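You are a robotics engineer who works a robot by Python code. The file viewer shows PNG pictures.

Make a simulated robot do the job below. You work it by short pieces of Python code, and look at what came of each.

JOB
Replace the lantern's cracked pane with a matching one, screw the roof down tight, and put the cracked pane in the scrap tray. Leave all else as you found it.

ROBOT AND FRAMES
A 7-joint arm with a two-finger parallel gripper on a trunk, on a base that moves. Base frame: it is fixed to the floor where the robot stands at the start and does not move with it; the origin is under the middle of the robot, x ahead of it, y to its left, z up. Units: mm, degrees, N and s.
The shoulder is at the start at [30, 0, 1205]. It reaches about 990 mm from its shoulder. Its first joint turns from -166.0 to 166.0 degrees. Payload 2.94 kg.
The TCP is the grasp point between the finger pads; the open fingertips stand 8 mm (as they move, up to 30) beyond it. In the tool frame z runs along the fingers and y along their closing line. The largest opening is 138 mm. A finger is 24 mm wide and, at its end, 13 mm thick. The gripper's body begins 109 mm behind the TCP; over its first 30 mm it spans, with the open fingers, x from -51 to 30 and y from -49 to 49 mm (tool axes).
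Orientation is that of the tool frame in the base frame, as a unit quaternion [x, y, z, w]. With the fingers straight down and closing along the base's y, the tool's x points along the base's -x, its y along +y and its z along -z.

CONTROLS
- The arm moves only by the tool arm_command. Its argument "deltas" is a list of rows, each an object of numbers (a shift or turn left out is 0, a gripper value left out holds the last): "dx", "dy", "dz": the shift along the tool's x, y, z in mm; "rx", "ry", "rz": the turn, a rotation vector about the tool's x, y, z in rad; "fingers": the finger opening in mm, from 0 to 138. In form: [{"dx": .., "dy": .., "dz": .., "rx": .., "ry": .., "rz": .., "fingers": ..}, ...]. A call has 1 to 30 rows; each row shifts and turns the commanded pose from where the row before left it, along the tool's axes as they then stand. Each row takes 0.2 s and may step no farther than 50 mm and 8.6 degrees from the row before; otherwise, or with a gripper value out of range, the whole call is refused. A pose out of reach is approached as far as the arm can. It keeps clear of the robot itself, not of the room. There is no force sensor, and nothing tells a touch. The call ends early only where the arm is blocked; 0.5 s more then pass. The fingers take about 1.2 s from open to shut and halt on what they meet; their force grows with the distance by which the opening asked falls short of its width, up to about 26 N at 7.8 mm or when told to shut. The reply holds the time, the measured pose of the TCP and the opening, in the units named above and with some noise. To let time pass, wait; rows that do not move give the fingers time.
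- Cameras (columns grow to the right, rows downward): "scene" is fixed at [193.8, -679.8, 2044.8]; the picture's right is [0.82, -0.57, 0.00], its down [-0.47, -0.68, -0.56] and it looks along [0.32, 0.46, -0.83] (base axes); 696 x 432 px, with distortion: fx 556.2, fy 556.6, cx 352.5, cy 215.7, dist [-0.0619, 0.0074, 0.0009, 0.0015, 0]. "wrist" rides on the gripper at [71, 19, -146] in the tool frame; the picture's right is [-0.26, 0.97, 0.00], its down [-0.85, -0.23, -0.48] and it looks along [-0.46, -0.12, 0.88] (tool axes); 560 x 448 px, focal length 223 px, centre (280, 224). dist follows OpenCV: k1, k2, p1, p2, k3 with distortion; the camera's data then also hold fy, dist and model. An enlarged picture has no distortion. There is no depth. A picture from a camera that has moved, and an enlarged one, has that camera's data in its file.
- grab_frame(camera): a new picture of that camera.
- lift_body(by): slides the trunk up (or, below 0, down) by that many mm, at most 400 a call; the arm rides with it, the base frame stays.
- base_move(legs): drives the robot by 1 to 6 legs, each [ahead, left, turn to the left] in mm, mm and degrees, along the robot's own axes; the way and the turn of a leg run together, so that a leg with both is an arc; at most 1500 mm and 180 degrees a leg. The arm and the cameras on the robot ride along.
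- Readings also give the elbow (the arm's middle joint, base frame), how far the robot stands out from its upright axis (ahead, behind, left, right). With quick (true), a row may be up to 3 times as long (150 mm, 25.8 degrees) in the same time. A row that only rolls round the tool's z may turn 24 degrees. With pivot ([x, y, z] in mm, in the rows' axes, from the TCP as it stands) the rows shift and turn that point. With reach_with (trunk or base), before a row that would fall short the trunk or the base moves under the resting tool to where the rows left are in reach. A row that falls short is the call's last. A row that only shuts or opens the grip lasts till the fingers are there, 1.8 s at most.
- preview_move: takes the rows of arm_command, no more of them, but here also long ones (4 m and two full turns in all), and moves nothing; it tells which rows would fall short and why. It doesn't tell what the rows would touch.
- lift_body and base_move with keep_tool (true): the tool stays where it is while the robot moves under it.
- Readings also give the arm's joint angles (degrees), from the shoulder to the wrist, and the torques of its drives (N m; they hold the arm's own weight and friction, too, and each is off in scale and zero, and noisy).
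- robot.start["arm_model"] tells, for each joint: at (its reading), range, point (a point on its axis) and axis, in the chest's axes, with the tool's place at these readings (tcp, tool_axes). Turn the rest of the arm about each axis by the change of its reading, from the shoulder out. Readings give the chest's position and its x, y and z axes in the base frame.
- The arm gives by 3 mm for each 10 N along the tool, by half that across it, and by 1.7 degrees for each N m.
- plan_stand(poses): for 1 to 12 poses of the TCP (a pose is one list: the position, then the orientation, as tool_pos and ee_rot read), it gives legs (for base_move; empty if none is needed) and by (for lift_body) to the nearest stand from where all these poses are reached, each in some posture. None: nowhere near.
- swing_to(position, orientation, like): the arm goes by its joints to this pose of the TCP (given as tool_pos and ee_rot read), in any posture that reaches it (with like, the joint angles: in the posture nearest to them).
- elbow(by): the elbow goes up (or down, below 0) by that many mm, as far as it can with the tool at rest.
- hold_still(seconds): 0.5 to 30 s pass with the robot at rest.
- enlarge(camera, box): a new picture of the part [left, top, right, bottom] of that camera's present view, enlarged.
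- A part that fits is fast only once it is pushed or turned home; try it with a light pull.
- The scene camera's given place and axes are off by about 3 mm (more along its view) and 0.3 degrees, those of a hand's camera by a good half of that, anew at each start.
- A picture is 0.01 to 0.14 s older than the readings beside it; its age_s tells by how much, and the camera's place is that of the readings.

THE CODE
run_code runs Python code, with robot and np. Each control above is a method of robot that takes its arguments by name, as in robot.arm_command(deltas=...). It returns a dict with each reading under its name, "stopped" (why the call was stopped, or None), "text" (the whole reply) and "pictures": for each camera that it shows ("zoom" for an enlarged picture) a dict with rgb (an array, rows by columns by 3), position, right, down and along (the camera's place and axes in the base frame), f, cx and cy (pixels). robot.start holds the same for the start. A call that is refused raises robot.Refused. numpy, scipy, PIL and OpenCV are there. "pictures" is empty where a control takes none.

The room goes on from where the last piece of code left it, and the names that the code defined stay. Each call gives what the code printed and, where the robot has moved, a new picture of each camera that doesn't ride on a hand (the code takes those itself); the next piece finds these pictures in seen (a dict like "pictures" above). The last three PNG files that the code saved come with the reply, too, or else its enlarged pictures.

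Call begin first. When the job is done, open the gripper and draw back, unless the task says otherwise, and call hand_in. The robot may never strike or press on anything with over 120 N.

Request:
begin()

```text
The code runs in /workdir/runs/start0.
t: 0.0
tool_pos: [448.3, 92.7, 1200.2]
ee_rot: [0.0, 1.0, -0.001, 0.001]
grip_width: 137.8
joint angles: [-29.8, 8.9, -19.3, 100.9, 3.1, 70.6, 9.7]
joint torques: [-0.01, -15.07, -0.85, -9.13, 0.08, -0.01, 0.06]
elbow: [111.7, 36.6, 1553.8]
trunk travel left (down, up): [-425.0, 29.0]
robot x, y, heading: [1.7, -0.9, -0.1]
stands out: [499.0, 283.0, 283.0, 283.0]
chest position: [-0.2, 1.3, 1204.8]
chest axes: [[1.0, 0.0, 0.0], [0.0, 1.0, 0.0], [0.0, 0.0, 1.0]]
at 0 s; pictures: scene
```

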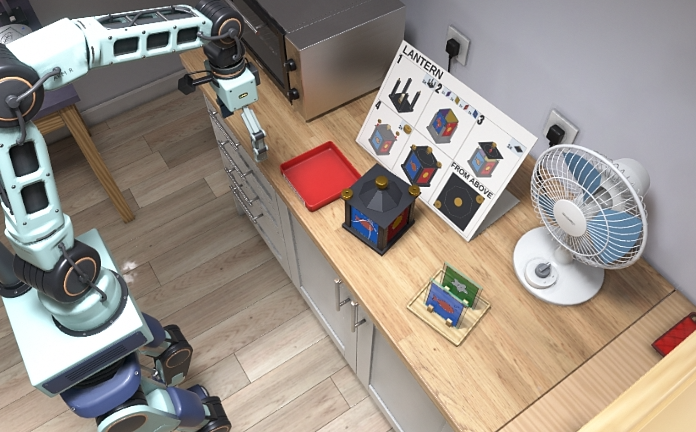

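```python
from PIL import Image
print(robot.start.keys())
print(robot.start['arm_model'])
for k,v in robot.start['pictures'].items(): print(k,{a:b for a,b in v.items() if a!='rgb'})
def sv(p,n): Image.fromarray(p['rgb']).save(n)
for i,b in enumerate([[350,30,545,245],[325,155,435,265],[395,250,505,355]]):
    r=robot.enlarge(camera='scene',box=b)
    print(r['text'])
    p=r['pictures']['zoom']; print(p['rgb'].shape,{a:b for a,b in p.items() if a!='rgb'})
    sv(p,f'z{i}.png')
```

```text
dict_keys(['stopped', 'text', 't', 'tool_pos', 'ee_rot', 'grip_width', 'joint angles', 'joint torques', 'elbow', 'trunk travel left (down, up)', 'robot x, y, heading', 'stands out', 'chest position', 'chest axes', 'pictures', 'arm_model'])
{'at': [-29.84, 8.94, -19.3, 100.94, 3.12, 70.64, 9.72], 'range': [[-164.0, 164.0], [-84.0, 118.0], [-147.0, 147.0], [2.0, 147.0], [-164.0, 164.0], [-115.0, 115.0], [-172.0, 172.0]], 'point': [[30.0, 0.0, -140.0], [30.0, 0.0, 0.0], [44.6, 8.4, 106.7], [111.8, 33.9, 350.6], [226.8, 55.5, 345.7], [448.1, 93.4, 266.8], [448.1, 93.4, 196.8]], 'axis': [[0.0, 0.0, -1.0], [-0.4976, 0.8674, 0.0], [0.1348, 0.0773, 0.9878], [-0.1865, 0.9811, -0.0514], [0.9299, 0.1594, -0.3315], [-0.1689, 0.9856, 0.0], [0.0001, 0.0, -1.0]], 'slides': [False, False, False, False, False, False, False], 'tcp': [448.2, 93.4, -5.2], 'tool_axes': [[-1.0, -0.0001, -0.0001], [-0.0001, 1.0, 0.0], [0.0001, 0.0, -1.0]]}
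scene {'position': array([ 193.8, -679.8, 2044.8]), 'right': array([ 0.8246, -0.5657,  0.    ]), 'down': array([-0.4673, -0.6812, -0.5636]), 'along': array([ 0.3188,  0.4648, -0.826 ]), 'f': 556.2, 'cx': 352.5, 'cy': 215.7, 'fy': 556.6, 'dist': array([-0.0619,  0.0074,  0.0009,  0.0015,  0.    ]), 'model': 'radial', 'age_s': 0.044}
wrist {'position': array([ 376.3,  112.6, 1344.6]), 'right': array([0.2625, 0.9649, 0.0015]), 'down': array([ 0.8483, -0.2314,  0.4764]), 'along': array([ 0.46  , -0.1237, -0.8793]), 'f': 222.8, 'cx': 280.0, 'cy': 224.0, 'age_s': 0.018}
1.99 times; it has an f, cx and cy of its own
(434, 696, 3) {'position': array([ 193.8, -679.8, 2044.8]), 'right': array([ 0.8246, -0.5657,  0.    ]), 'down': array([-0.4673, -0.6812, -0.5636]), 'along': array([ 0.3188,  0.4648, -0.826 ]), 'f': 1109.3, 'cx': 156.1, 'cy': 375.4, 'age_s': 0.044}
3.95 times; it has an f, cx and cy of its own
(434, 696, 3) {'position': array([ 193.8, -679.8, 2044.8]), 'right': array([ 0.8246, -0.5657,  0.    ]), 'down': array([-0.4673, -0.6812, -0.5636]), 'along': array([ 0.3188,  0.4648, -0.826 ]), 'f': 2194.6, 'cx': 239.3, 'cy': 239.6, 'age_s': 0.044}
4.10 times; it has an f, cx and cy of its own
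(434, 696, 3) {'position': array([ 193.8, -679.8, 2044.8]), 'right': array([ 0.8246, -0.5657,  0.    ]), 'down': array([-0.4673, -0.6812, -0.5636]), 'along': array([ 0.3188,  0.4648, -0.826 ]), 'f': 2280.8, 'cx': -54.0, 'cy': -140.7, 'age_s': 0.044}
at 0 s; pictures: z0.png, z1.png, z2.png
```

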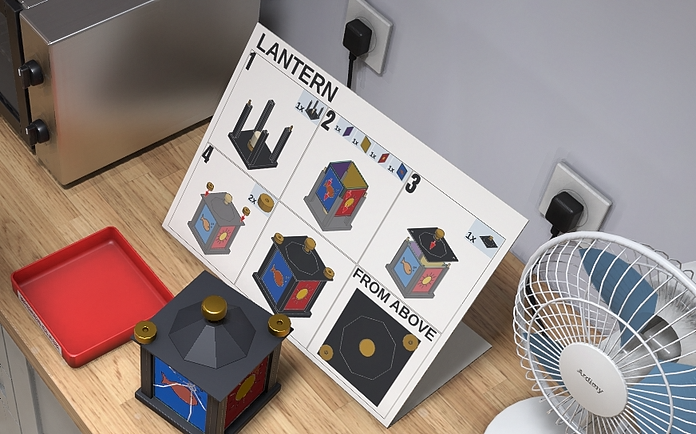

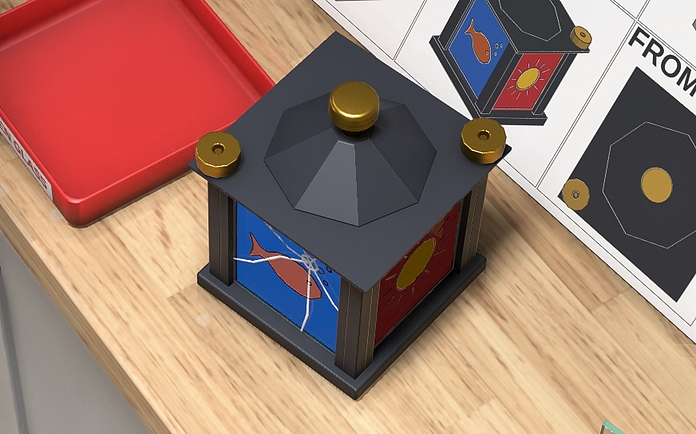

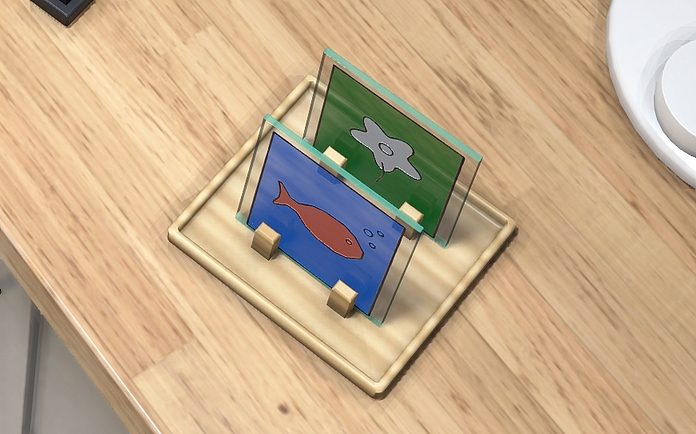

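```python
for i,b in enumerate([[380,35,480,145],[430,100,540,245]]):
    r=robot.enlarge(camera='scene',box=b)
    p=r['pictures']['zoom']
    sv(p,f'z{i}.png')
r=robot.grab_frame(camera='wrist'); print(r['text'])
sv(r['pictures']['wrist'],'w.png')
```

```text
taken
at 0 s; pictures: z0.png, z1.png, w.png
```

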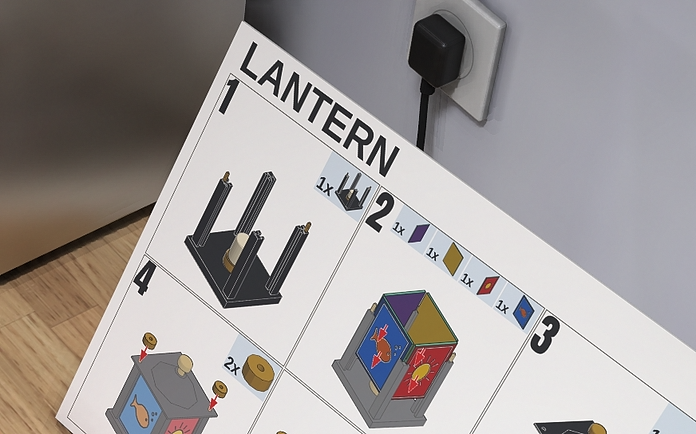

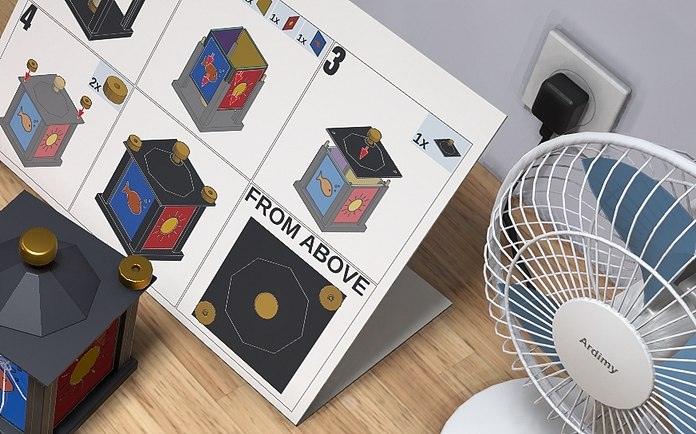

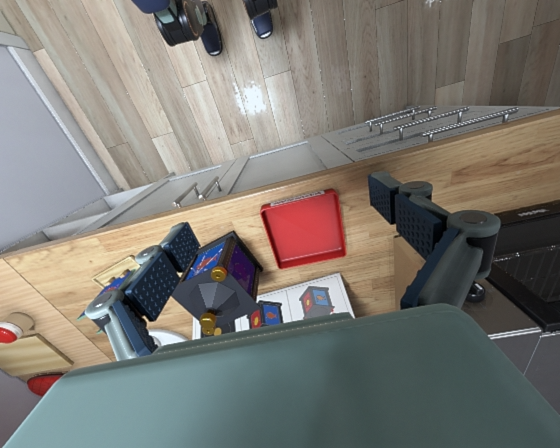

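```python
import cv2
from scipy.spatial.transform import Rotation as Rot
def ray(p,u,v):
    x=(u-p['cx'])/p['f']; y=(v-p['cy'])/p.get('fy',p['f'])
    if 'dist' in p:
        K=np.array([[p['f'],0,p['cx']],[0,p['fy'],p['cy']],[0,0,1]])
        x,y=cv2.undistortPoints(np.array([[[u,v]]],float),K,np.array(p['dist'])).ravel()
    d=np.array(p['along'])+x*np.array(p['right'])+y*np.array(p['down'])
    return np.array(p['position'],float),d/np.linalg.norm(d)
def proj(p,X):
    X=np.array(X,float)-p['position']
    c=np.array([X@p['right'],X@p['down'],X@p['along']])
    x,y=c[0]/c[2],c[1]/c[2]
    if 'dist' in p:
        k1,k2,p1,p2,k3=p['dist']; r2=x*x+y*y; s=1+k1*r2+k2*r2*r2
        x,y=x*s+2*p1*x*y+p2*(r2+2*x*x), y*s+p1*(r2+2*y*y)+2*p2*x*y
    return np.array([p['cx']+p['f']*x,p['cy']+p.get('fy',p['f'])*y])
def tri(*obs):
    A=np.zeros((3,3));b=np.zeros(3);rs=[]
    for p,u,v in obs:
        o,d=ray(p,u,v);M=np.eye(3)-np.outer(d,d);A+=M;b+=M@o;rs.append((o,d,M))
    X=np.linalg.solve(A,b)
    return X.round(1),[round(float(np.linalg.norm(M@(X-o))),1) for o,d,M in rs]
def onz(p,u,v,z):
    o,d=ray(p,u,v);return (o+d*(z-o[2])/d[2]).round(1)
def zoom(cam,box,n):
    p=robot.enlarge(camera=cam,box=box)['pictures']['zoom']; sv(p,n); return p
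zs=zoom('scene',[275,130,435,260],'z0.png')
zw=zoom('wrist',[160,180,360,340],'z1.png')
print(zw['rgb'].shape,zw['f'])
```

```text
(448, 560, 3) 623.8
at 0 s; pictures: z0.png, z1.png
```

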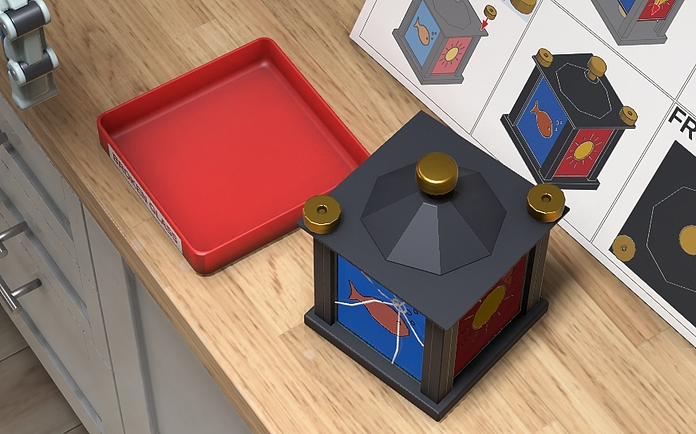

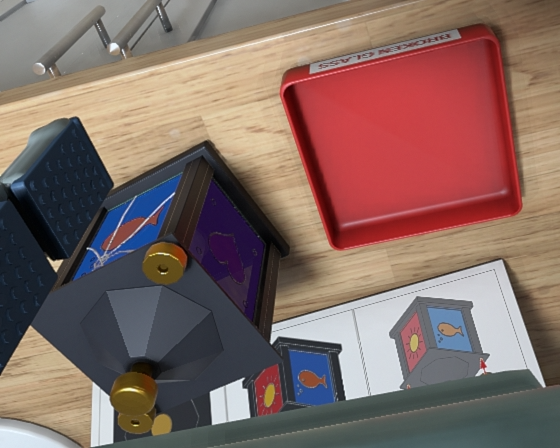

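```python
print('nutA',tri((zs,322,208),(zw,163,263)))
print('nutB',tri((zs,547,197),(zw,135,420)))
print('knob',tri((zs,437,165),(zw,132,396)))
print('basecorner',tri((zs,304,317),(zw,206,144)))
print('roof corner back',tri((zs,423,111),(zw,283,363)))
print('roof corner front',tri((zs,447,329),(zw,32,324)))
print('tray c1',tri((zs,98,118),(zw,496,33)))
print('tray c2',tri((zs,265,38),(zw,521,211)))
print('tray c3',tri((zs,198,254),(zw,281,88)))
print('sheet corner',tri((zs,349,38),(zw,502,259)))
```

```text
nutA (array([ 603.2,  -59.3, 1045. ]), [2.6, 2.6])
nutB (array([ 734.9, -137.1, 1045.4]), [1.2, 1.2])
knob (array([ 669.1,  -97.5, 1084. ]), [2.6, 2.6])
basecorner (array([592. , -52.4, 916. ]), [0.5, 0.5])
roof corner back (array([ 718.2,  -19.5, 1032.5]), [0.3, 0.3])
roof corner front (array([ 629.6, -174.1, 1031.6]), [5.9, 5.9])
tray c1 (array([555.5, 181.7, 931.6]), [2.6, 2.6])
tray c2 (array([710. , 178.5, 932.2]), [0.1, 0.1])
tray c3 (array([551.1,  24.9, 938.4]), [0.4, 0.4])
sheet corner (array([778.4, 159. , 907.7]), [0.5, 0.5])
at 0 s; pictures: none, as the robot has not moved
```

```python
S=robot.start['pictures']['scene']
for uv in [(218,98),(285,198),(360,305),(440,415)]: print('edge',onz(S,*uv,903))
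for uv in [(406,307),(457,346),(491,306),(441,269)]: print('rack',onz(S,*uv,908))
print('fan',onz(S,558,268,915))
print('sheet bottom',onz(S,355,141,903),onz(S,468,241,903))
print('handle',tri((S,353,303),(robot.start['pictures']['wrist'],177,204)))
dn=[0,1,0,0]
print(robot.plan_stand(poses=[[740,-140,1030]+dn,[740,-140,1200]+dn,[630,-430,950]+dn,[630,100,930]+dn,[600,-60,1250]+dn,[680,-280,910]+dn]))
```

```text
edge [545.4 530.  903. ]
edge [523.7 104.8 903. ]
edge [ 511.3 -246.6  903. ]
edge [ 505.2 -536.4  903. ]
rack [ 591.6 -310.5  908. ]
rack [ 626.1 -445.   908. ]
rack [ 749.7 -416.7  908. ]
rack [ 717.4 -280.2  908. ]
fan [ 940.9 -435.8  915. ]
sheet bottom [780.2 163.1 903. ] [ 822.7 -256.   903. ]
handle (array([ 525. , -200.4,  818.3]), [1.0, 1.0])
{'stopped': None, 'text': 'legs: [[225.0, 0.0, 0.0]]\nby: 0.0', 'legs': [[225.0, 0.0, 0.0]], 'by': 0.0, 'pictures': {}}
at 0 s; pictures: scene
```

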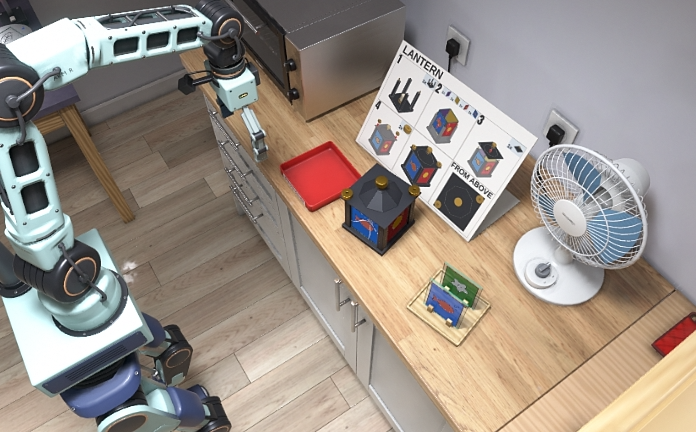

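```python
r=robot.base_move(legs=[[170,-70,0]]); print(r['text'])
r=robot.grab_frame(camera='wrist'); print(r.keys()); sv(r['pictures']['wrist'],'w.png')
```

```text
t: 1.8
tool_pos: [620.6, 21.6, 1199.3]
ee_rot: [0.0, 1.0, -0.001, 0.001]
grip_width: 137.8
joint angles: [-29.8, 8.9, -19.3, 100.9, 3.1, 70.6, 9.7]
joint torques: [-0.25, -14.94, -0.86, -9.45, 0.12, 0.06, 0.03]
elbow: [284.2, -34.0, 1553.4]
trunk travel left (down, up): [-425.0, 29.0]
robot x, y, heading: [173.4, -69.5, 0.1]
stands out: [500.0, 283.0, 283.0, 283.0]
chest position: [171.8, -71.0, 1205.3]
chest axes: [[1.0, -0.0001, -0.0004], [0.0001, 1.0, 0.0001], [0.0004, -0.0001, 1.0]]
dict_keys(['stopped', 'text', 'taken', 'pictures'])
at 2 s; pictures: scene, w.png
```

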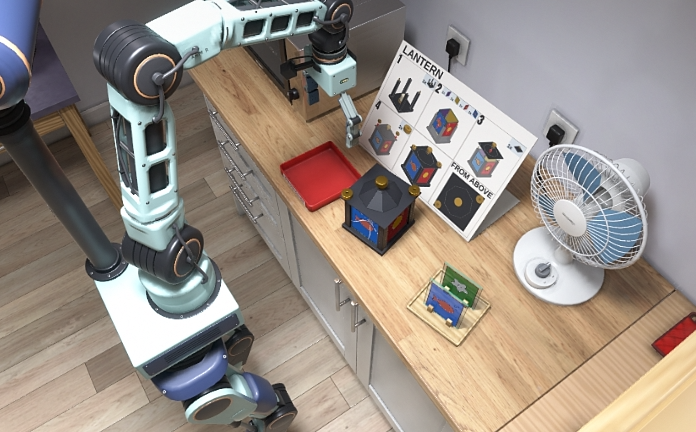

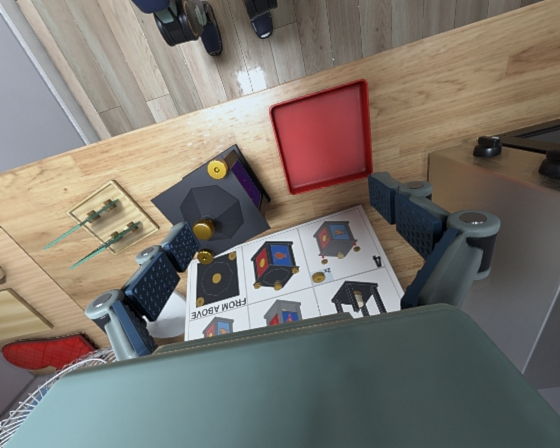

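```python
R0=np.diag([-1.,1,-1])
def RY(psi): return Rot.from_euler('z',psi,degrees=True).as_matrix()@R0
st={}
def upd(r):
    st['p']=np.array(r['tool_pos'],float); st['R']=Rot.from_quat(r['ee_rot']).as_matrix(); st['r']=r
    return r
def yaw(R): return np.degrees(np.arctan2(-R[0,1],R[1,1]))
def show():
    r=st['r']; R=st['R']
    print('t',r['t'],'p',st['p'],'yaw %.1f'%yaw(R),'z',R[:,2].round(3),'grip',r['grip_width'],'j',r['joint angles'],'tq',r['joint torques'],'stop',r['stopped'])
def read(): return upd(robot.arm_command(deltas=[{}]))
def rows_to(p0,Ra,p1,Rb,step=30,ang=8,n=None):
    rv=Rot.from_matrix(Ra.T@Rb).as_rotvec()
    if n is None: n=int(max(1,np.ceil(np.linalg.norm(p1-p0)/step),np.ceil(np.degrees(np.linalg.norm(rv))/ang)))
    rows=[];R=Ra.copy();dR=Rot.from_rotvec(rv/n).as_matrix()
    for i in range(n):
        d=R.T@((p1-p0)/n)
        rows.append(dict(dx=float(d[0]),dy=float(d[1]),dz=float(d[2]),rx=float(rv[0]/n),ry=float(rv[1]/n),rz=float(rv[2]/n)))
        R=R@dR
    return rows
def send(rows):
    for i in range(0,len(rows),30):
        r=upd(robot.arm_command(deltas=rows[i:i+30]))
        if r['stopped']: print('STOPPED',r['text']); return r
    return r
cmd={}
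def go(p=None,psi=None,R=None,step=30,ang=8,fingers=None):
    p=cmd['p'].copy() if p is None else np.array(p,float)
    if R is None: R=cmd['R'] if psi is None else RY(psi)
    rows=rows_to(cmd['p'],cmd['R'],p,R,step,ang)
    if fingers is not None: rows[0]['fingers']=fingers
    r=send(rows)
    if r['stopped']:
        cmd['p']=st['p'].copy();cmd['R']=st['R'].copy(); show(); raise RuntimeError('stopped')
    cmd['p']=p;cmd['R']=R
    return r
P=[];Q=[]
for i in range(8):
    r=read();P.append(st['p']);Q.append(r['ee_rot'])
print(np.array(P),np.array(Q)); print(r['text']); print(r.keys(), r['pictures'].keys())
cmd['p']=np.mean(P,0);cmd['R']=Rot.from_quat(Q).mean().as_matrix()
go([690,-100,1180],0); show()
w=robot.grab_frame(camera='wrist')['pictures']['wrist']; sv(w,'w.png')
```

```text
[[ 620.7   21.5 1199.4]
 [ 620.8   21.5 1199.5]
 [ 620.8   21.5 1199.5]
 [ 620.8   21.5 1199.5]
 [ 620.8   21.5 1199.5]
 [ 620.8   21.5 1199.5]
 [ 620.8   21.5 1199.5]
 [ 620.8   21.5 1199.5]] [[ 0.     1.    -0.001  0.001]
 [ 0.     1.    -0.001  0.001]
 [ 0.     1.    -0.001  0.001]
 [ 0.     1.    -0.001  0.001]
 [ 0.     1.    -0.001  0.001]
 [ 0.     1.    -0.001  0.001]
 [ 0.     1.    -0.001  0.001]
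 [ 0.     1.    -0.001  0.001]]
t: 4.2
tool_pos: [620.8, 21.5, 1199.5]
ee_rot: [0.0, 1.0, -0.001, 0.001]
grip_width: 137.8
joint angles: [-29.8, 8.9, -19.3, 100.9, 3.1, 70.6, 9.7]
joint torques: [-0.09, -15.04, -0.89, -9.15, 0.06, 0.0, 0.08]
elbow: [284.2, -34.0, 1553.4]
joints allow a turn about the tool's z of: [210.0, -180.0]
trunk travel left (down, up): [-425.0, 29.0]
robot x, y, heading: [170.1, -68.8, -0.0]
stands out: [499.0, 283.0, 283.0, 283.0]
chest position: [172.1, -71.1, 1205.3]
chest axes: [[1.0, -0.0001, 0.0], [0.0001, 1.0, 0.0], [0.0, 0.0, 1.0]]
dict_keys(['stopped', 'text', 't', 'tool_pos', 'ee_rot', 'grip_width', 'joint angles', 'joint torques', 'elbow', "joints allow a turn about the tool's z of", 'trunk travel left (down, up)', 'robot x, y, heading', 'stands out', 'chest position', 'chest axes', 'pictures']) dict_keys([])
t 5.7 p [ 688.9  -97.9 1179.3] yaw 0.1 z [-0.     0.004 -1.   ] grip 137.8 j [-15.1, 19.8, -23.5, 90.8, 8.3, 71.3, -9.9] tq [-0.69, -18.97, -2.26, -8.79, 0.04, -0.1, 0.14] stop None
at 6 s; pictures: scene, w.png
```

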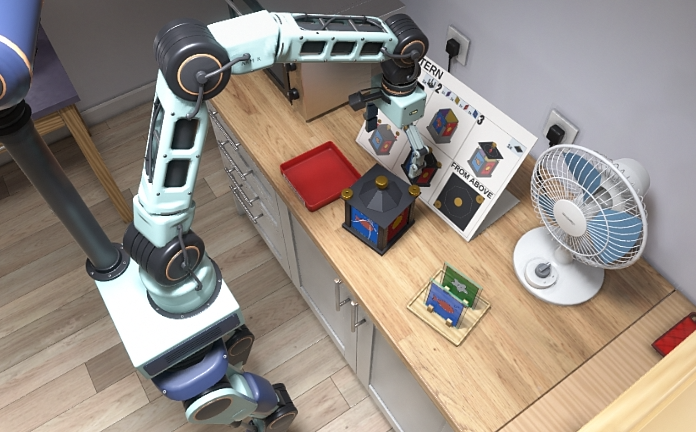

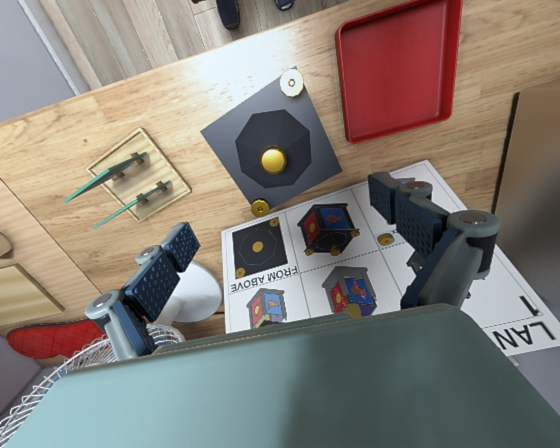

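```python
print('dot',tri((S,458,201),(w,258,246)))
print('nut pic',tri((S,407,129),(w,386,240)))
a=np.array([780.2,163.1,903]);b=np.array([822.7,-256,903]);c=tri((S,458,201),(w,258,246))[0];c2=tri((S,407,129),(w,386,240))[0]
n=np.cross(b-a,c2-a);n/=np.linalg.norm(n);print(n)
for uv in [(403,40),(537,137)]:
    o,d=ray(S,*uv);print(o+d*((a-o)@n)/(d@n))
def fine(p=None,psi=None,R=None,it=3,tol=0.25,**k):
    """go, then correct on the measured pose; cmd holds the true target afterwards"""
    p=cmd['p'].copy() if p is None else np.array(p,float)
    if R is None: R=cmd['R'] if psi is None else RY(psi)
    go(p,R=R,**k)
    for i in range(it):
        read()
        e=p-st['p']; er=Rot.from_matrix(st['R'].T@R).as_rotvec()
        if np.linalg.norm(e)<tol and np.linalg.norm(er)<0.003: break
        if np.linalg.norm(e)>8: print('big error',e); break
        d=R.T@e
        if np.linalg.norm(er)<0.002: er=er*0
        upd(robot.arm_command(deltas=[dict(dx=float(d[0]),dy=float(d[1]),dz=float(d[2]),rx=float(er[0]),ry=float(er[1]),rz=float(er[2])),{}]))
    return st['p']-p
print(fine([690,-100,1180],0)); show()
```

```text
dot (array([ 838.7, -182.7,  970.2]), [1.2, 1.2])
nut pic (array([ 849.6,   35.6, 1020.9]), [0.0, 0.0])
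[-0.89813685 -0.09107806  0.43018019]
[ 915.57399876  157.8603626  1184.52658736]
[ 956.61173779 -249.2229054  1184.01784755]
[ 0.3 -3.3  0.8]
t 8.9 p [ 690.3 -103.3 1180.8] yaw -0.1 z [ 0.  0. -1.] grip 137.8 j [-14.6, 19.9, -23.6, 90.6, 8.3, 71.3, -10.3] tq [0.41, -18.34, -2.02, -9.42, 0.13, 0.05, 0.03] stop None
at 9 s; pictures: scene
```

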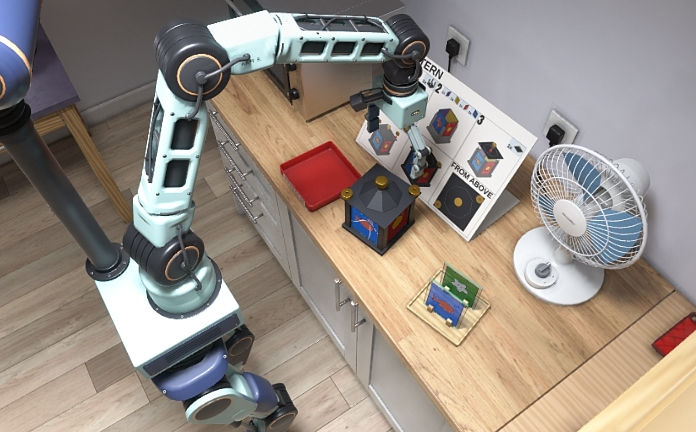

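```python
def rel(dx=0,dy=0,dz=0,wait=0):
    d=cmd['R'].T@np.array([dx,dy,dz],float)
    return upd(robot.arm_command(deltas=[dict(dx=float(d[0]),dy=float(d[1]),dz=float(d[2]))]+[{}]*wait))
for i in range(3): read(); print(st['r']['t'],st['p'])
upd(robot.hold_still(seconds=2)); print(st['r']['t'],st['p'])
for i in range(6):
    rel(dy=1); a=st['p'].copy(); read(); print('y+1',st['r']['t'],a,st['p'],st['r']['joint torques'][:2])
for i in range(6):
    rel(dy=-1); a=st['p'].copy(); read(); print('y-1',st['r']['t'],a,st['p'],st['r']['joint torques'][:2])
```

```text
9.1 [ 690.3 -103.4 1180.7]
9.4 [ 690.3 -103.3 1180.7]
9.7 [ 690.2 -103.3 1180.7]
11.7 [ 690.3 -103.3 1180.7]
y+1 12.3 [ 690.3 -103.3 1180.7] [ 690.3 -103.3 1180.7] [-0.01, -18.86]
y+1 13.0 [ 689.9 -101.7 1180.3] [ 689.9 -101.7 1180.3] [-0.16, -18.69]
y+1 13.9 [ 690.5  -99.5 1180.5] [ 690.5  -99.6 1180.5] [0.14, -18.76]
y+1 14.7 [ 690.4  -99.3 1181.1] [ 690.4  -99.3 1181.1] [-0.09, -18.83]
y+1 15.5 [ 689.3  -98.8 1179.8] [ 689.3  -98.9 1179.7] [0.21, -18.59]
y+1 16.3 [ 689.5  -96.6 1179.6] [ 689.6  -96.6 1179.7] [0.14, -18.86]
y-1 17.2 [ 690.3  -97.1 1180.4] [ 690.2  -97.3 1180.4] [0.02, -19.28]
y-1 18.0 [ 690.7  -99.4 1181.2] [ 690.7  -99.3 1181.2] [-0.24, -18.7]
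y-1 18.8 [ 690.1 -101.7 1179.6] [ 690.2 -101.7 1179.6] [0.05, -19.02]
y-1 19.6 [ 690.1 -101.6 1180.2] [ 690.1 -101.5 1180.2] [-0.23, -18.88]
y-1 20.4 [ 690.9 -102.3 1180.3] [ 690.7 -102.3 1180.3] [-0.33, -19.15]
y-1 21.1 [ 690.1 -102.6 1180.6] [ 690.2 -102.5 1180.6] [-0.22, -18.7]
at 21 s; pictures: scene
```

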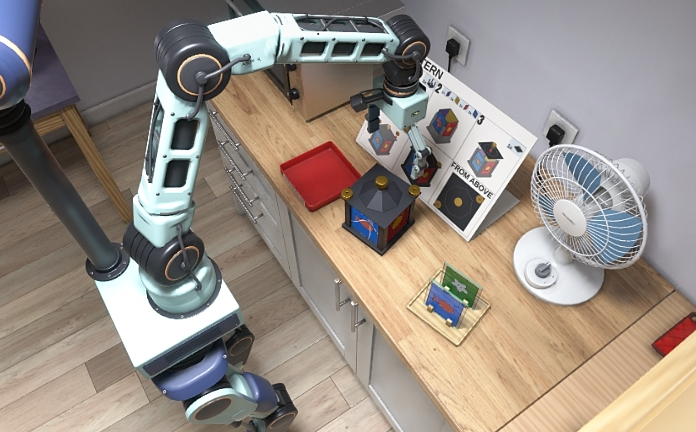

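```python
cmd['p']=np.array([690.2,-103.3,1180.4]); cmd['R']=RY(-0.1)
log=[]
def err():
    e=st['p']-cmd['p']; er=np.degrees(Rot.from_matrix(st['R']@cmd['R'].T).as_rotvec())
    return np.r_[e,er].round(2)
def wpic(box=None):
    if box is None: p=robot.grab_frame(camera='wrist')['pictures']['wrist']
    else: p=robot.enlarge(camera='wrist',box=[int(round(b)) for b in box])['pictures']['zoom']
    p=dict(p); p['tp']=st['p'].copy(); p['tR']=st['R'].copy(); return p
def wat(X,half,full=None):
    if full is None: full=wpic()
    u,v=proj(full,X); hw=half*1.25
    u=np.clip(u,hw,560-hw); v=np.clip(v,half,448-half)
    return wpic([u-hw,v-half,u+hw,v+half])
def goyaw(p,psi,**k):
    """turn by the true signed way from the present yaw (no wrap)"""
    y0=cmd.get('psi',0.); p0=cmd['p'].copy(); p=p0 if p is None else np.array(p,float)
    n=int(max(1,np.ceil(abs(psi-y0)/120)))
    for i in range(1,n+1): go(p0+(p-p0)*i/n,y0+(psi-y0)*i/n,**k)
    cmd['psi']=psi
cal=[]
C=np.array([669,-98,1035.])
for p,psi in [([690,-100,1160],0),([640,-60,1140],0),([670,-100,1150],-70),([670,-100,1150],-140),([650,-150,1170],-105),([670,-100,1150],70),([670,-100,1150],140),([660,-50,1170],105)]:
    goyaw(p,psi); read(); log.append(err()); print(psi,err(),st['r']['joint angles'])
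    f=wpic(); z=wat(C,80,f); cal.append((f,z))
def sheet(ps,n,cols=2):
    ims=[p['rgb'] if isinstance(p,dict) else p for p in ps]
    h=max(i.shape[0] for i in ims);w_=max(i.shape[1] for i in ims)
    rows=(len(ims)+cols-1)//cols
    M=np.zeros((rows*h,cols*w_,3),np.uint8)
    for k,i in enumerate(ims): M[(k//cols)*h:(k//cols)*h+i.shape[0],(k%cols)*w_:(k%cols)*w_+i.shape[1]]=i
    Image.fromarray(M).save(n)
sheet([c[1] for c in cal[:4]],'a.png'); sheet([c[1] for c in cal[4:]],'b.png')
```

```text
0 [-0.1  -0.4  -0.7   0.    0.   -0.11] [-14.6, 20.7, -23.1, 93.1, 8.6, 68.0, -10.4]
0 [-0.5  -0.6   1.4   0.    0.   -0.11] [-20.3, 13.5, -21.8, 105.7, 5.6, 61.8, -3.7]
-70 [-0.4  -0.3  -1.4   0.2   0.28  0.11] [-24.2, 19.8, -34.7, 98.3, 12.4, 66.0, 55.7]
-140 [-2.    0.1  -0.3   0.28  0.23 -0.12] [-33.5, 22.5, -47.3, 98.4, 18.0, 67.3, 121.3]
-105 [-1.8  -0.2  -0.7   0.25  0.05 -0.11] [-24.5, 17.3, -42.3, 99.5, 12.7, 68.1, 83.8]
70 [-0.2  -0.5  -0.8   0.22  0.29  0.21] [-6.1, 17.2, -11.9, 98.2, 4.0, 65.3, -77.1]
140 [-0.4  -1.1   0.    0.11 -0.04  0.01] [0.7, 16.8, -3.6, 98.4, 1.2, 64.9, -144.7]
105 [ 1.1   0.9  -0.2  -0.09  0.07 -0.14] [-7.6, 14.5, -5.8, 98.0, 1.6, 67.6, -103.7]
at 40 s; pictures: scene, a.png, b.png
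```

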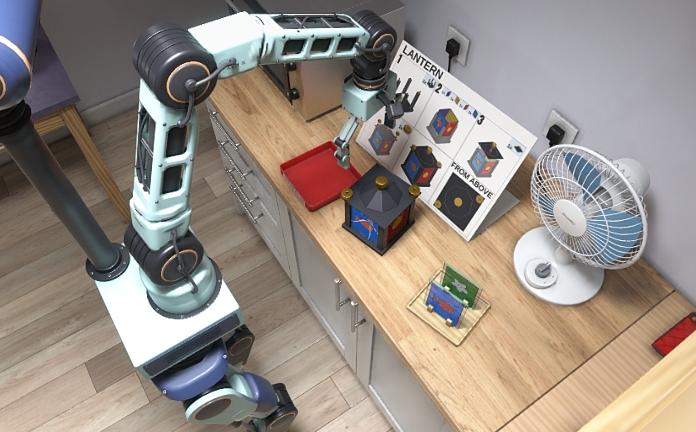

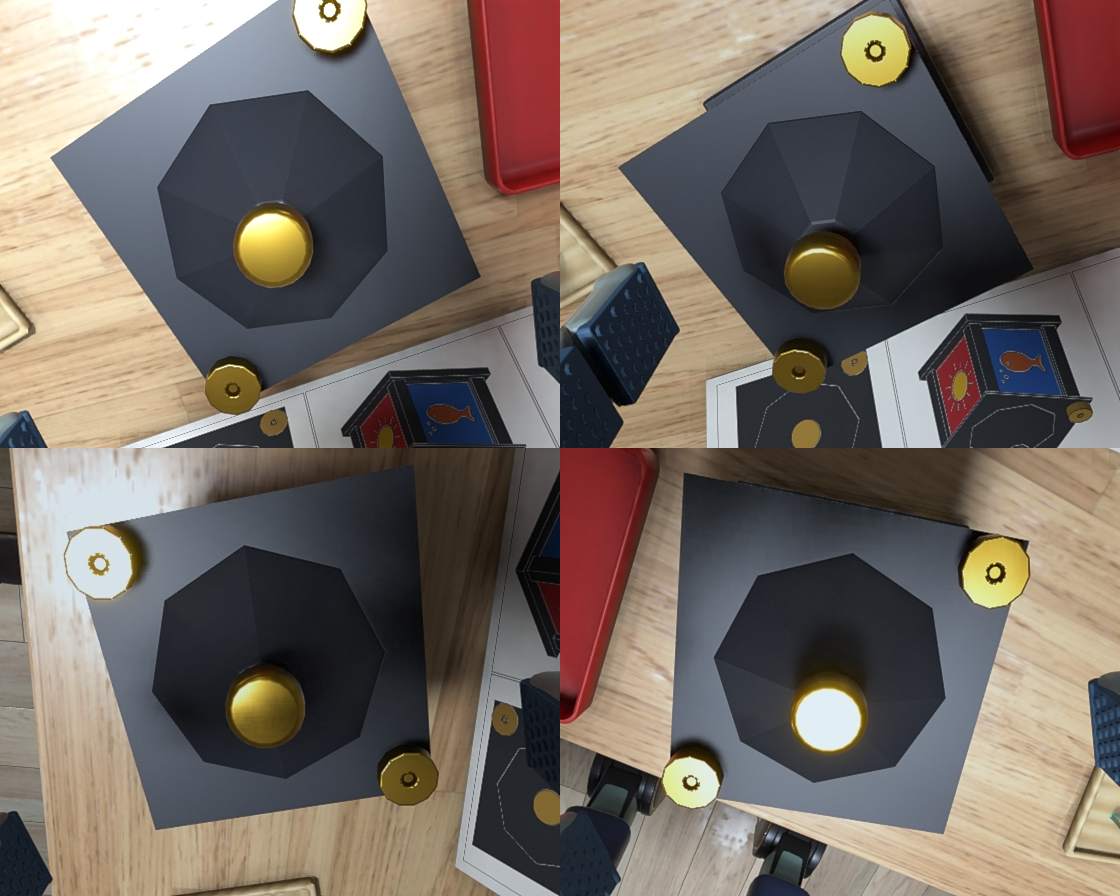

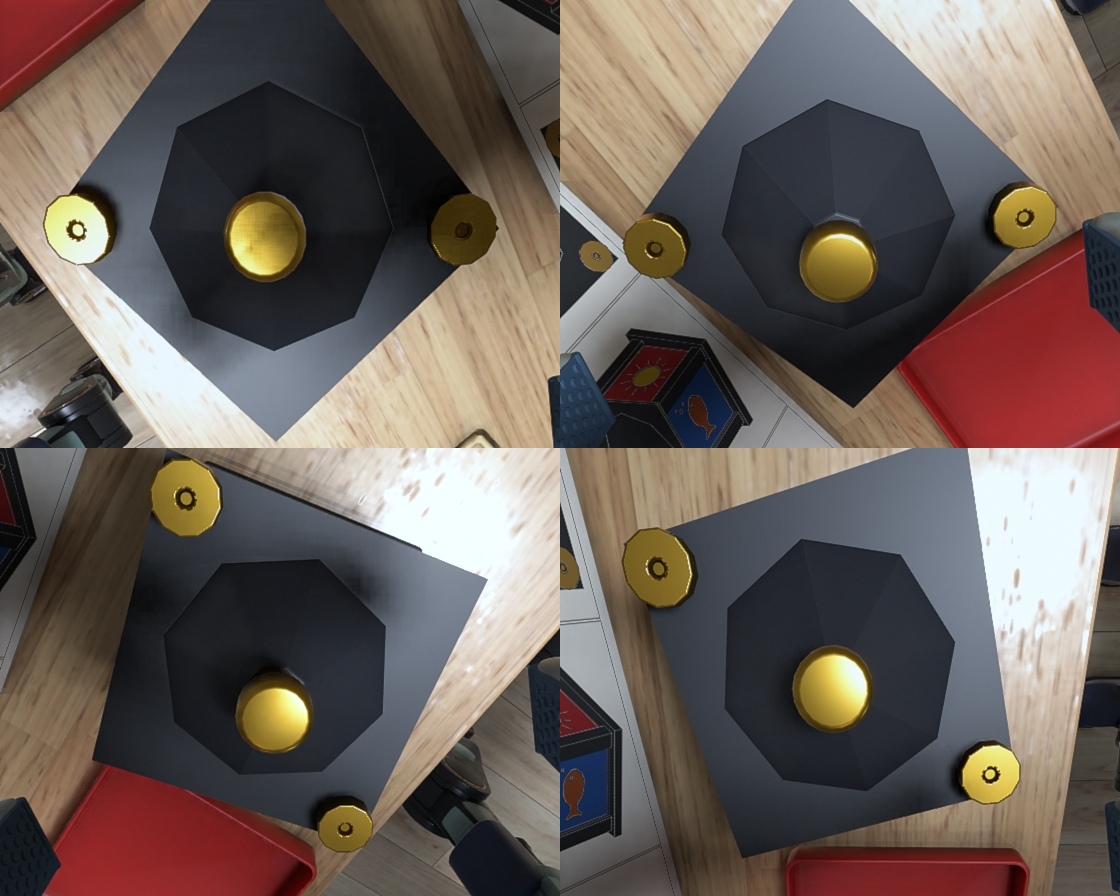

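```python
from scipy.optimize import least_squares
obs={'A':{0:(329,9),1:(315.5,50.5),2:(98.5,115.5),3:(131,333.5),4:(77.5,230.5),5:(464.5,217),6:(345.5,381),7:(431,326.5)},
'B':{0:(232.5,389.5),1:(238.5,371.5),2:(409.5,331),3:(435.5,124.5),4:(463.5,230),5:(94,248.5),6:(186,50.5),7:(98,120.5)},
'F':{0:(51,157),1:(59,167),2:(156.5,381.5),3:(384,385.5),4:(276,441),6:(487.5,131)},
'K':{0:(480,276),1:(472,268),2:(413,17),3:(124,25.5),5:(293.5,407.5),6:(92.5,311),7:(183,409.5)}}
for k,o in obs.items(): print(k,tri(*[(cal[i][1],*uv) for i,uv in o.items()]))
for f,z in cal:
    print((f['tR'].T@(f['position']-f['tp'])).round(2),(f['tR'].T@f['along']).round(4), np.abs(z['position']-f['position']).max())
def corr(p,h):
    M=np.array([p['right'],p['down'],p['along']],float).T
    q=dict(p); q['position']=np.array(p['position'])+M@h[:3]
    M2=M@Rot.from_rotvec(h[3:6]).as_matrix()
    q['right'],q['down'],q['along']=M2.T
    return q
keys=list(obs)
X0=np.concatenate([tri(*[(cal[i][1],*uv) for i,uv in obs[k].items()])[0] for k in keys])
def res(x):
    h=x[:6];cs=[corr(c[1],h) for c in cal];r=[]
    for j,k in enumerate(keys):
        for i,uv in obs[k].items(): r+=list(proj(cs[i],x[6+3*j:9+3*j])-uv)
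    return np.r_[r,h[:3]/2*0.7,h[3:]/0.003*0.7]
s=least_squares(res,np.r_[np.zeros(6),X0]); print(s.x[:3],np.degrees(s.x[3:6]),s.x[6:].reshape(-1,3).round(2),np.std(s.fun[:-6]))
print(s.fun.round(1))
```

```text
A (array([ 602.4,  -59.8, 1049.7]), [2.1, 1.9, 3.9, 1.7, 1.1, 2.7, 2.3, 3.2])
B (array([ 731.5, -135.2, 1050.4]), [1.9, 1.7, 3.5, 2.1, 1.1, 2.3, 2.4, 3.1])
F (array([ 619.7, -177.1, 1036.8]), [1.8, 1.1, 2.5, 1.3, 0.2, 3.1])
K (array([ 713.4,  -18.4, 1037.4]), [1.7, 2.0, 3.9, 2.2, 2.1, 2.5, 3.1])
[  71.34   18.16 -144.8 ] [-0.4597 -0.1226  0.8795] 0.0
[  72.94   18.65 -144.8 ] [-0.4596 -0.1232  0.8795] 0.0
[  70.81   16.32 -146.01] [-0.4574 -0.1229  0.8807] 0.0
[  70.23   20.33 -145.52] [-0.4598 -0.1254  0.8791] 0.0
[  69.15   20.04 -144.96] [-0.46   -0.1231  0.8793] 0.0
[  70.86   20.14 -145.11] [-0.4581 -0.1253  0.8801] 0.0
[  71.32   19.83 -145.49] [-0.4597 -0.1241  0.8793] 0.0
[  71.33   19.43 -145.48] [-0.4614 -0.1254  0.8783] 0.0
[ 2.92731159 -0.39061643 -0.90524293] [ 0.13339167 -0.04673023 -0.19471543] [[ 600.9   -58.98 1044.51]
 [ 733.17 -135.62 1045.46]
 [ 619.96 -178.82 1031.72]
 [ 713.63  -16.43 1032.61]] 1.3133334692471648
[-0.3  0.3 -1.3 -0.   4.5  0.6 -1.6 -0.5 -3.2  0.1  0.5 -0.5 -0.5 -0.7
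  2.1 -0.4 -0.3  0.6 -0.5 -0.3  3.   1.1 -0.8 -1.4 -2.3  1.2 -0.2 -0.5
 -0.9  0.4  1.3 -0.6 -1.   0.5 -0.6 -0.4  2.4  0.3 -1.3 -0.8 -2.   1.
 -0.4 -0.1 -0.8 -0.1 -0.3 -0.2  2.7  1.1 -1.5 -0.8  0.2 -0.2  1.   0.3
  2.5 -0.2  1.  -0.1 -0.3  0.5 -0.2 -0.8]
at 40 s; pictures: none, as the robot has not moved
```

```python
cmds=[([690,-100,1160],0),([640,-60,1140],0),([670,-100,1150],-70),([670,-100,1150],-140),([650,-150,1170],-105),([670,-100,1150],70),([670,-100,1150],140),([660,-50,1170],105)]
Mt=Rot.from_matrix([f['tR'].T@np.array([f['right'],f['down'],f['along']]).T for f,z in cal]).mean().as_matrix()
ct=np.mean([f['tR'].T@(f['position']-f['tp']) for f,z in cal],0); print(Mt,ct)
def frompose(p,tp,tR):
    q=dict(p); q['position']=np.array(tp)+tR@ct; q['right'],q['down'],q['along']=(tR@Mt).T; return q
for name in ['cam','tool','cmd']:
    base=[c[1] if name=='cam' else frompose(c[1],c[1]['tp'],c[1]['tR']) if name=='tool' else frompose(c[1],cmds[i][0],RY(cmds[i][1])) for i,c in enumerate(cal)]
    def res(x):
        h=x[:6];cs=[corr(c,h) for c in base];r=[]
        for j,k in enumerate(keys):
            for i,uv in obs[k].items(): r+=list(proj(cs[i],x[6+3*j:9+3*j])-uv)
        return np.r_[r,h[:3]/2*0.7,h[3:]/0.003*0.7]
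    s=least_squares(res,np.r_[np.zeros(6),X0]); print(name,s.x[:3],np.degrees(s.x[3:6]),s.x[6:].reshape(-1,3).round(2),np.std(s.fun[:-6]))
for i,(f,z) in enumerate(cal):
    Rc=RY(cmds[i][1]); 
    M=np.array([f['right'],f['down'],f['along']]).T
    print((f['position']-(cmds[i][0]+Rc@ct)).round(1), np.degrees(Rot.from_matrix(M@Mt.T@Rc.T).as_rotvec()).round(2), log[i])
```

```text
[[-2.60881663e-01 -8.49025064e-01 -4.59453151e-01]
 [ 9.65370768e-01 -2.29536522e-01 -1.23984940e-01]
 [-1.94957121e-04 -4.75888039e-01  8.79505848e-01]] [  70.9965469    19.11267671 -145.27143533]
cam [ 2.92731159 -0.39061643 -0.90524293] [ 0.13339167 -0.04673023 -0.19471543] [[ 600.9   -58.98 1044.51]
 [ 733.17 -135.62 1045.46]
 [ 619.96 -178.82 1031.72]
 [ 713.63  -16.43 1032.61]] 1.3133334692471648
tool [2.28650275 0.26704397 0.57864545] [ 0.10431131 -0.07563897  0.27574395] [[ 603.2   -58.62 1048.67]
 [ 731.98 -134.67 1049.74]
 [ 620.97 -175.97 1036.39]
 [ 714.03  -17.9  1037.53]] 0.7991496546292277
cmd [ 1.73349838 -0.00774965 -0.00451273] [-0.02046194  0.03737591 -0.17195337] [[ 603.36  -59.08 1048.69]
 [ 733.27 -134.16 1050.08]
 [ 622.31 -176.17 1037.27]
 [ 714.42  -17.25 1037.19]] 1.6035229779110638
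[-0.4 -1.2 -1.2] [ 0.06 -0.01 -0.05] [-0.1  -0.4  -0.7   0.    0.   -0.11]
[-2.4 -0.9  0.9] [ 0.01 -0.   -0.04] [-0.5  -0.6   1.4   0.    0.   -0.11]
[-2.4 -2.  -0.4] [0.35 0.25 0.08] [-0.4  -0.3  -1.4   0.2   0.28  0.11]
[-1.2 -2.2 -0.2] [ 0.33  0.3  -0.14] [-2.    0.1  -0.3   0.28  0.23 -0.12]
[-1.1 -2.9 -0.8] [ 0.22  0.02 -0.07] [-1.8  -0.2  -0.7   0.25  0.05 -0.11]
[-0.2 -0.7 -1. ] [0.14 0.3  0.07] [-0.2  -0.5  -0.8   0.22  0.29  0.21]
[-0.7 -2.1  0.1] [ 0.1  -0.   -0.05] [-0.4  -1.1   0.    0.11 -0.04  0.01]
[0.9 0.7 0.1] [ 0.05 -0.01 -0.09] [ 1.1   0.9  -0.2  -0.09  0.07 -0.14]
at 40 s; pictures: none, as the robot has not moved
```

```python
def RT(psi,th): return RY(psi)@Rot.from_euler('y',-th,degrees=True).as_matrix()
cal2=[]
goyaw([670,-200,1170],90)
for p,psi,th in [([690,-230,1110],90,20),([560,-120,1100],10,20),([650,30,1110],-80,20)]:
    goyaw([p[0],p[1],1170],psi)
    go(p,R=RT(psi,th)); read(); print(err(),st['r']['joint angles'])
    f=wpic(); z=wat([669,-98,1000],90,f); cal2.append((f,z))
    go([p[0],p[1],1170],psi)
sheet([c[1] for c in cal2],'a.png')
```

```text
[-0.3   0.3  -1.7   0.36 -0.19  0.13] [21.0, 32.5, -9.4, 84.8, 23.5, 74.8, -128.2]
[-2.1   1.5   0.   -0.02 -0.    0.02] [-8.6, -7.5, -20.8, 139.4, 9.9, 29.4, -30.4]
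[-0.3  -1.2   1.    0.12  0.18 -0.15] [-38.1, 21.7, -17.6, 102.4, -14.8, 61.9, 109.1]
at 56 s; pictures: scene, a.png
```

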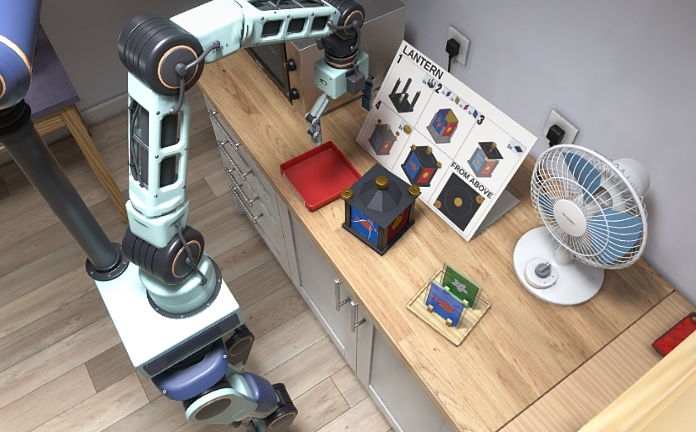

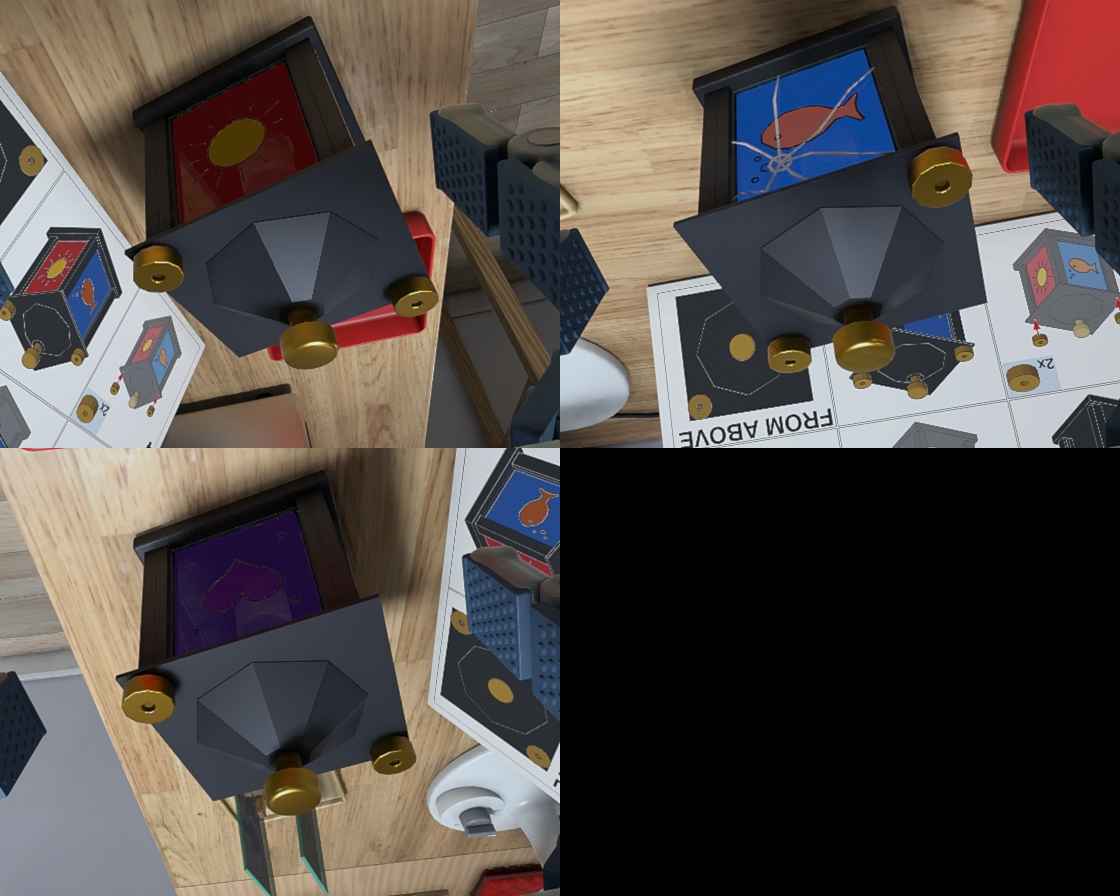

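```python
obs['A'].update({8:(417,303),9:(381.5,185),10:(149,259)})
obs['B'].update({8:(158,272),9:(230,360),10:(395,313)})
obs['F'].update({8:(372,145),9:(113.5,225),10:(216,352)})
obs['K'].update({8:(239,357),9:(427,302),10:(380,151)})
allc=[c[1] for c in cal+cal2]
def mix(p):
    M=np.array([p['right'],p['down'],p['along']]).T
    return frompose(p,p['tp'],M@Mt.T)
H={}
for name in ['cam','tool','mix']:
    base=[c if name=='cam' else frompose(c,c['tp'],c['tR']) if name=='tool' else mix(c) for c in allc]
    def res(x):
        h=x[:6];cs=[corr(c,h) for c in base];r=[]
        for j,k in enumerate(keys):
            for i,uv in obs[k].items(): r+=list(proj(cs[i],x[6+3*j:9+3*j])-uv)
        return np.r_[r,h[:3]/2*0.7,h[3:]/0.003*0.7]
    s=least_squares(res,np.r_[np.zeros(6),X0]); print(name,s.x[:3],np.degrees(s.x[3:6]),s.x[6:].reshape(-1,3).round(2),np.std(s.fun[:-6])); H[name]=s.x[:6]
    print(s.fun[:22].round(1))
```

```text
cam [ 3.61630501  1.41647283 -4.82213634] [ 0.01982487 -0.34925023  0.26266394] [[ 601.36  -58.49 1050.02]
 [ 732.78 -136.31 1049.43]
 [ 619.33 -177.66 1037.76]
 [ 714.19  -17.14 1037.94]] 1.49044942394784
[-0.3 -0.3 -0.1  1.   4.5  0.7 -1.3  0.1 -4.5  0.1  1.7 -0.5  0.3 -0.4
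  2.  -0.5 -1.4 -0.5 -2.1  1.   0.4 -1.3]
tool [ 2.60668736 -0.63293509  0.8533333 ] [ 0.01330358 -0.13962436  0.2768328 ] [[ 603.09  -58.52 1047.63]
 [ 732.58 -135.09 1047.01]
 [ 621.03 -176.01 1035.3 ]
 [ 714.39  -17.73 1036.11]] 1.3570590292445683
[-0.3  1.  -1.3 -0.4 -0.2  0.4  0.1 -0.1  0.6  0.1  2.2  1.4 -0.6 -0.5
 -0.6  0.   1.2 -0.7 -0.2  2.  -1.7 -2.5]
mix [ 2.78241202 -0.48045992  0.15085805] [-0.00306815 -0.17798348  0.29907906] [[ 603.01  -58.39 1047.94]
 [ 732.67 -135.15 1047.21]
 [ 620.89 -176.1  1035.53]
 [ 714.54  -17.54 1036.32]] 1.4534618988337136
[-0.3  1.3 -1.  -0.5 -0.4  1.2  0.4 -0.3  0.3  0.   2.3  1.4 -0.6 -0.6
 -0.1 -0.2  1.   0.1  0.   1.9 -1.8 -3.1]
at 56 s; pictures: none, as the robot has not moved
```

```python
def W(p): return corr(frompose(p,p['tp'],p['tR']),H['tool'])
def Wt(p): return corr(frompose(p,np.zeros(3),np.eye(3)),H['tool'])   # camera in the tool frame
def grip(wd,wait=0):
    r=upd(robot.arm_command(deltas=[{'fingers':float(wd)}]+[{}]*wait)); return r['grip_width']
def sat(X,half):
    u,v=proj(S,X); hw=half*1.6
    u=np.clip(u,hw,696-hw); v=np.clip(v,half,432-half)
    return robot.enlarge(camera='scene',box=[int(u-hw),int(v-half),int(u+hw),int(v+half)])['pictures']['zoom']
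goyaw([600,-60,1130],-35)
print(grip(26,2)); read(); show()
f=wpic(); fz=wat(st['p']+[0,0,-10],60,f); sz=sat(st['p']+[0,0,10],45)
sv(f,'a.png');sv(fz,'b.png');sv(sz,'c.png')
```

```text
25.7
t 59.8 p [ 599.3  -58.3 1128.4] yaw -35.0 z [ 0.002  0.006 -1.   ] grip 25.7 j [-14.7, 7.9, -14.3, 114.4, 2.6, 58.0, 34.2] tq [-0.09, -14.02, -0.66, -8.6, 0.08, -0.07, 0.07] stop None
at 60 s; pictures: scene, a.png, b.png, c.png
```

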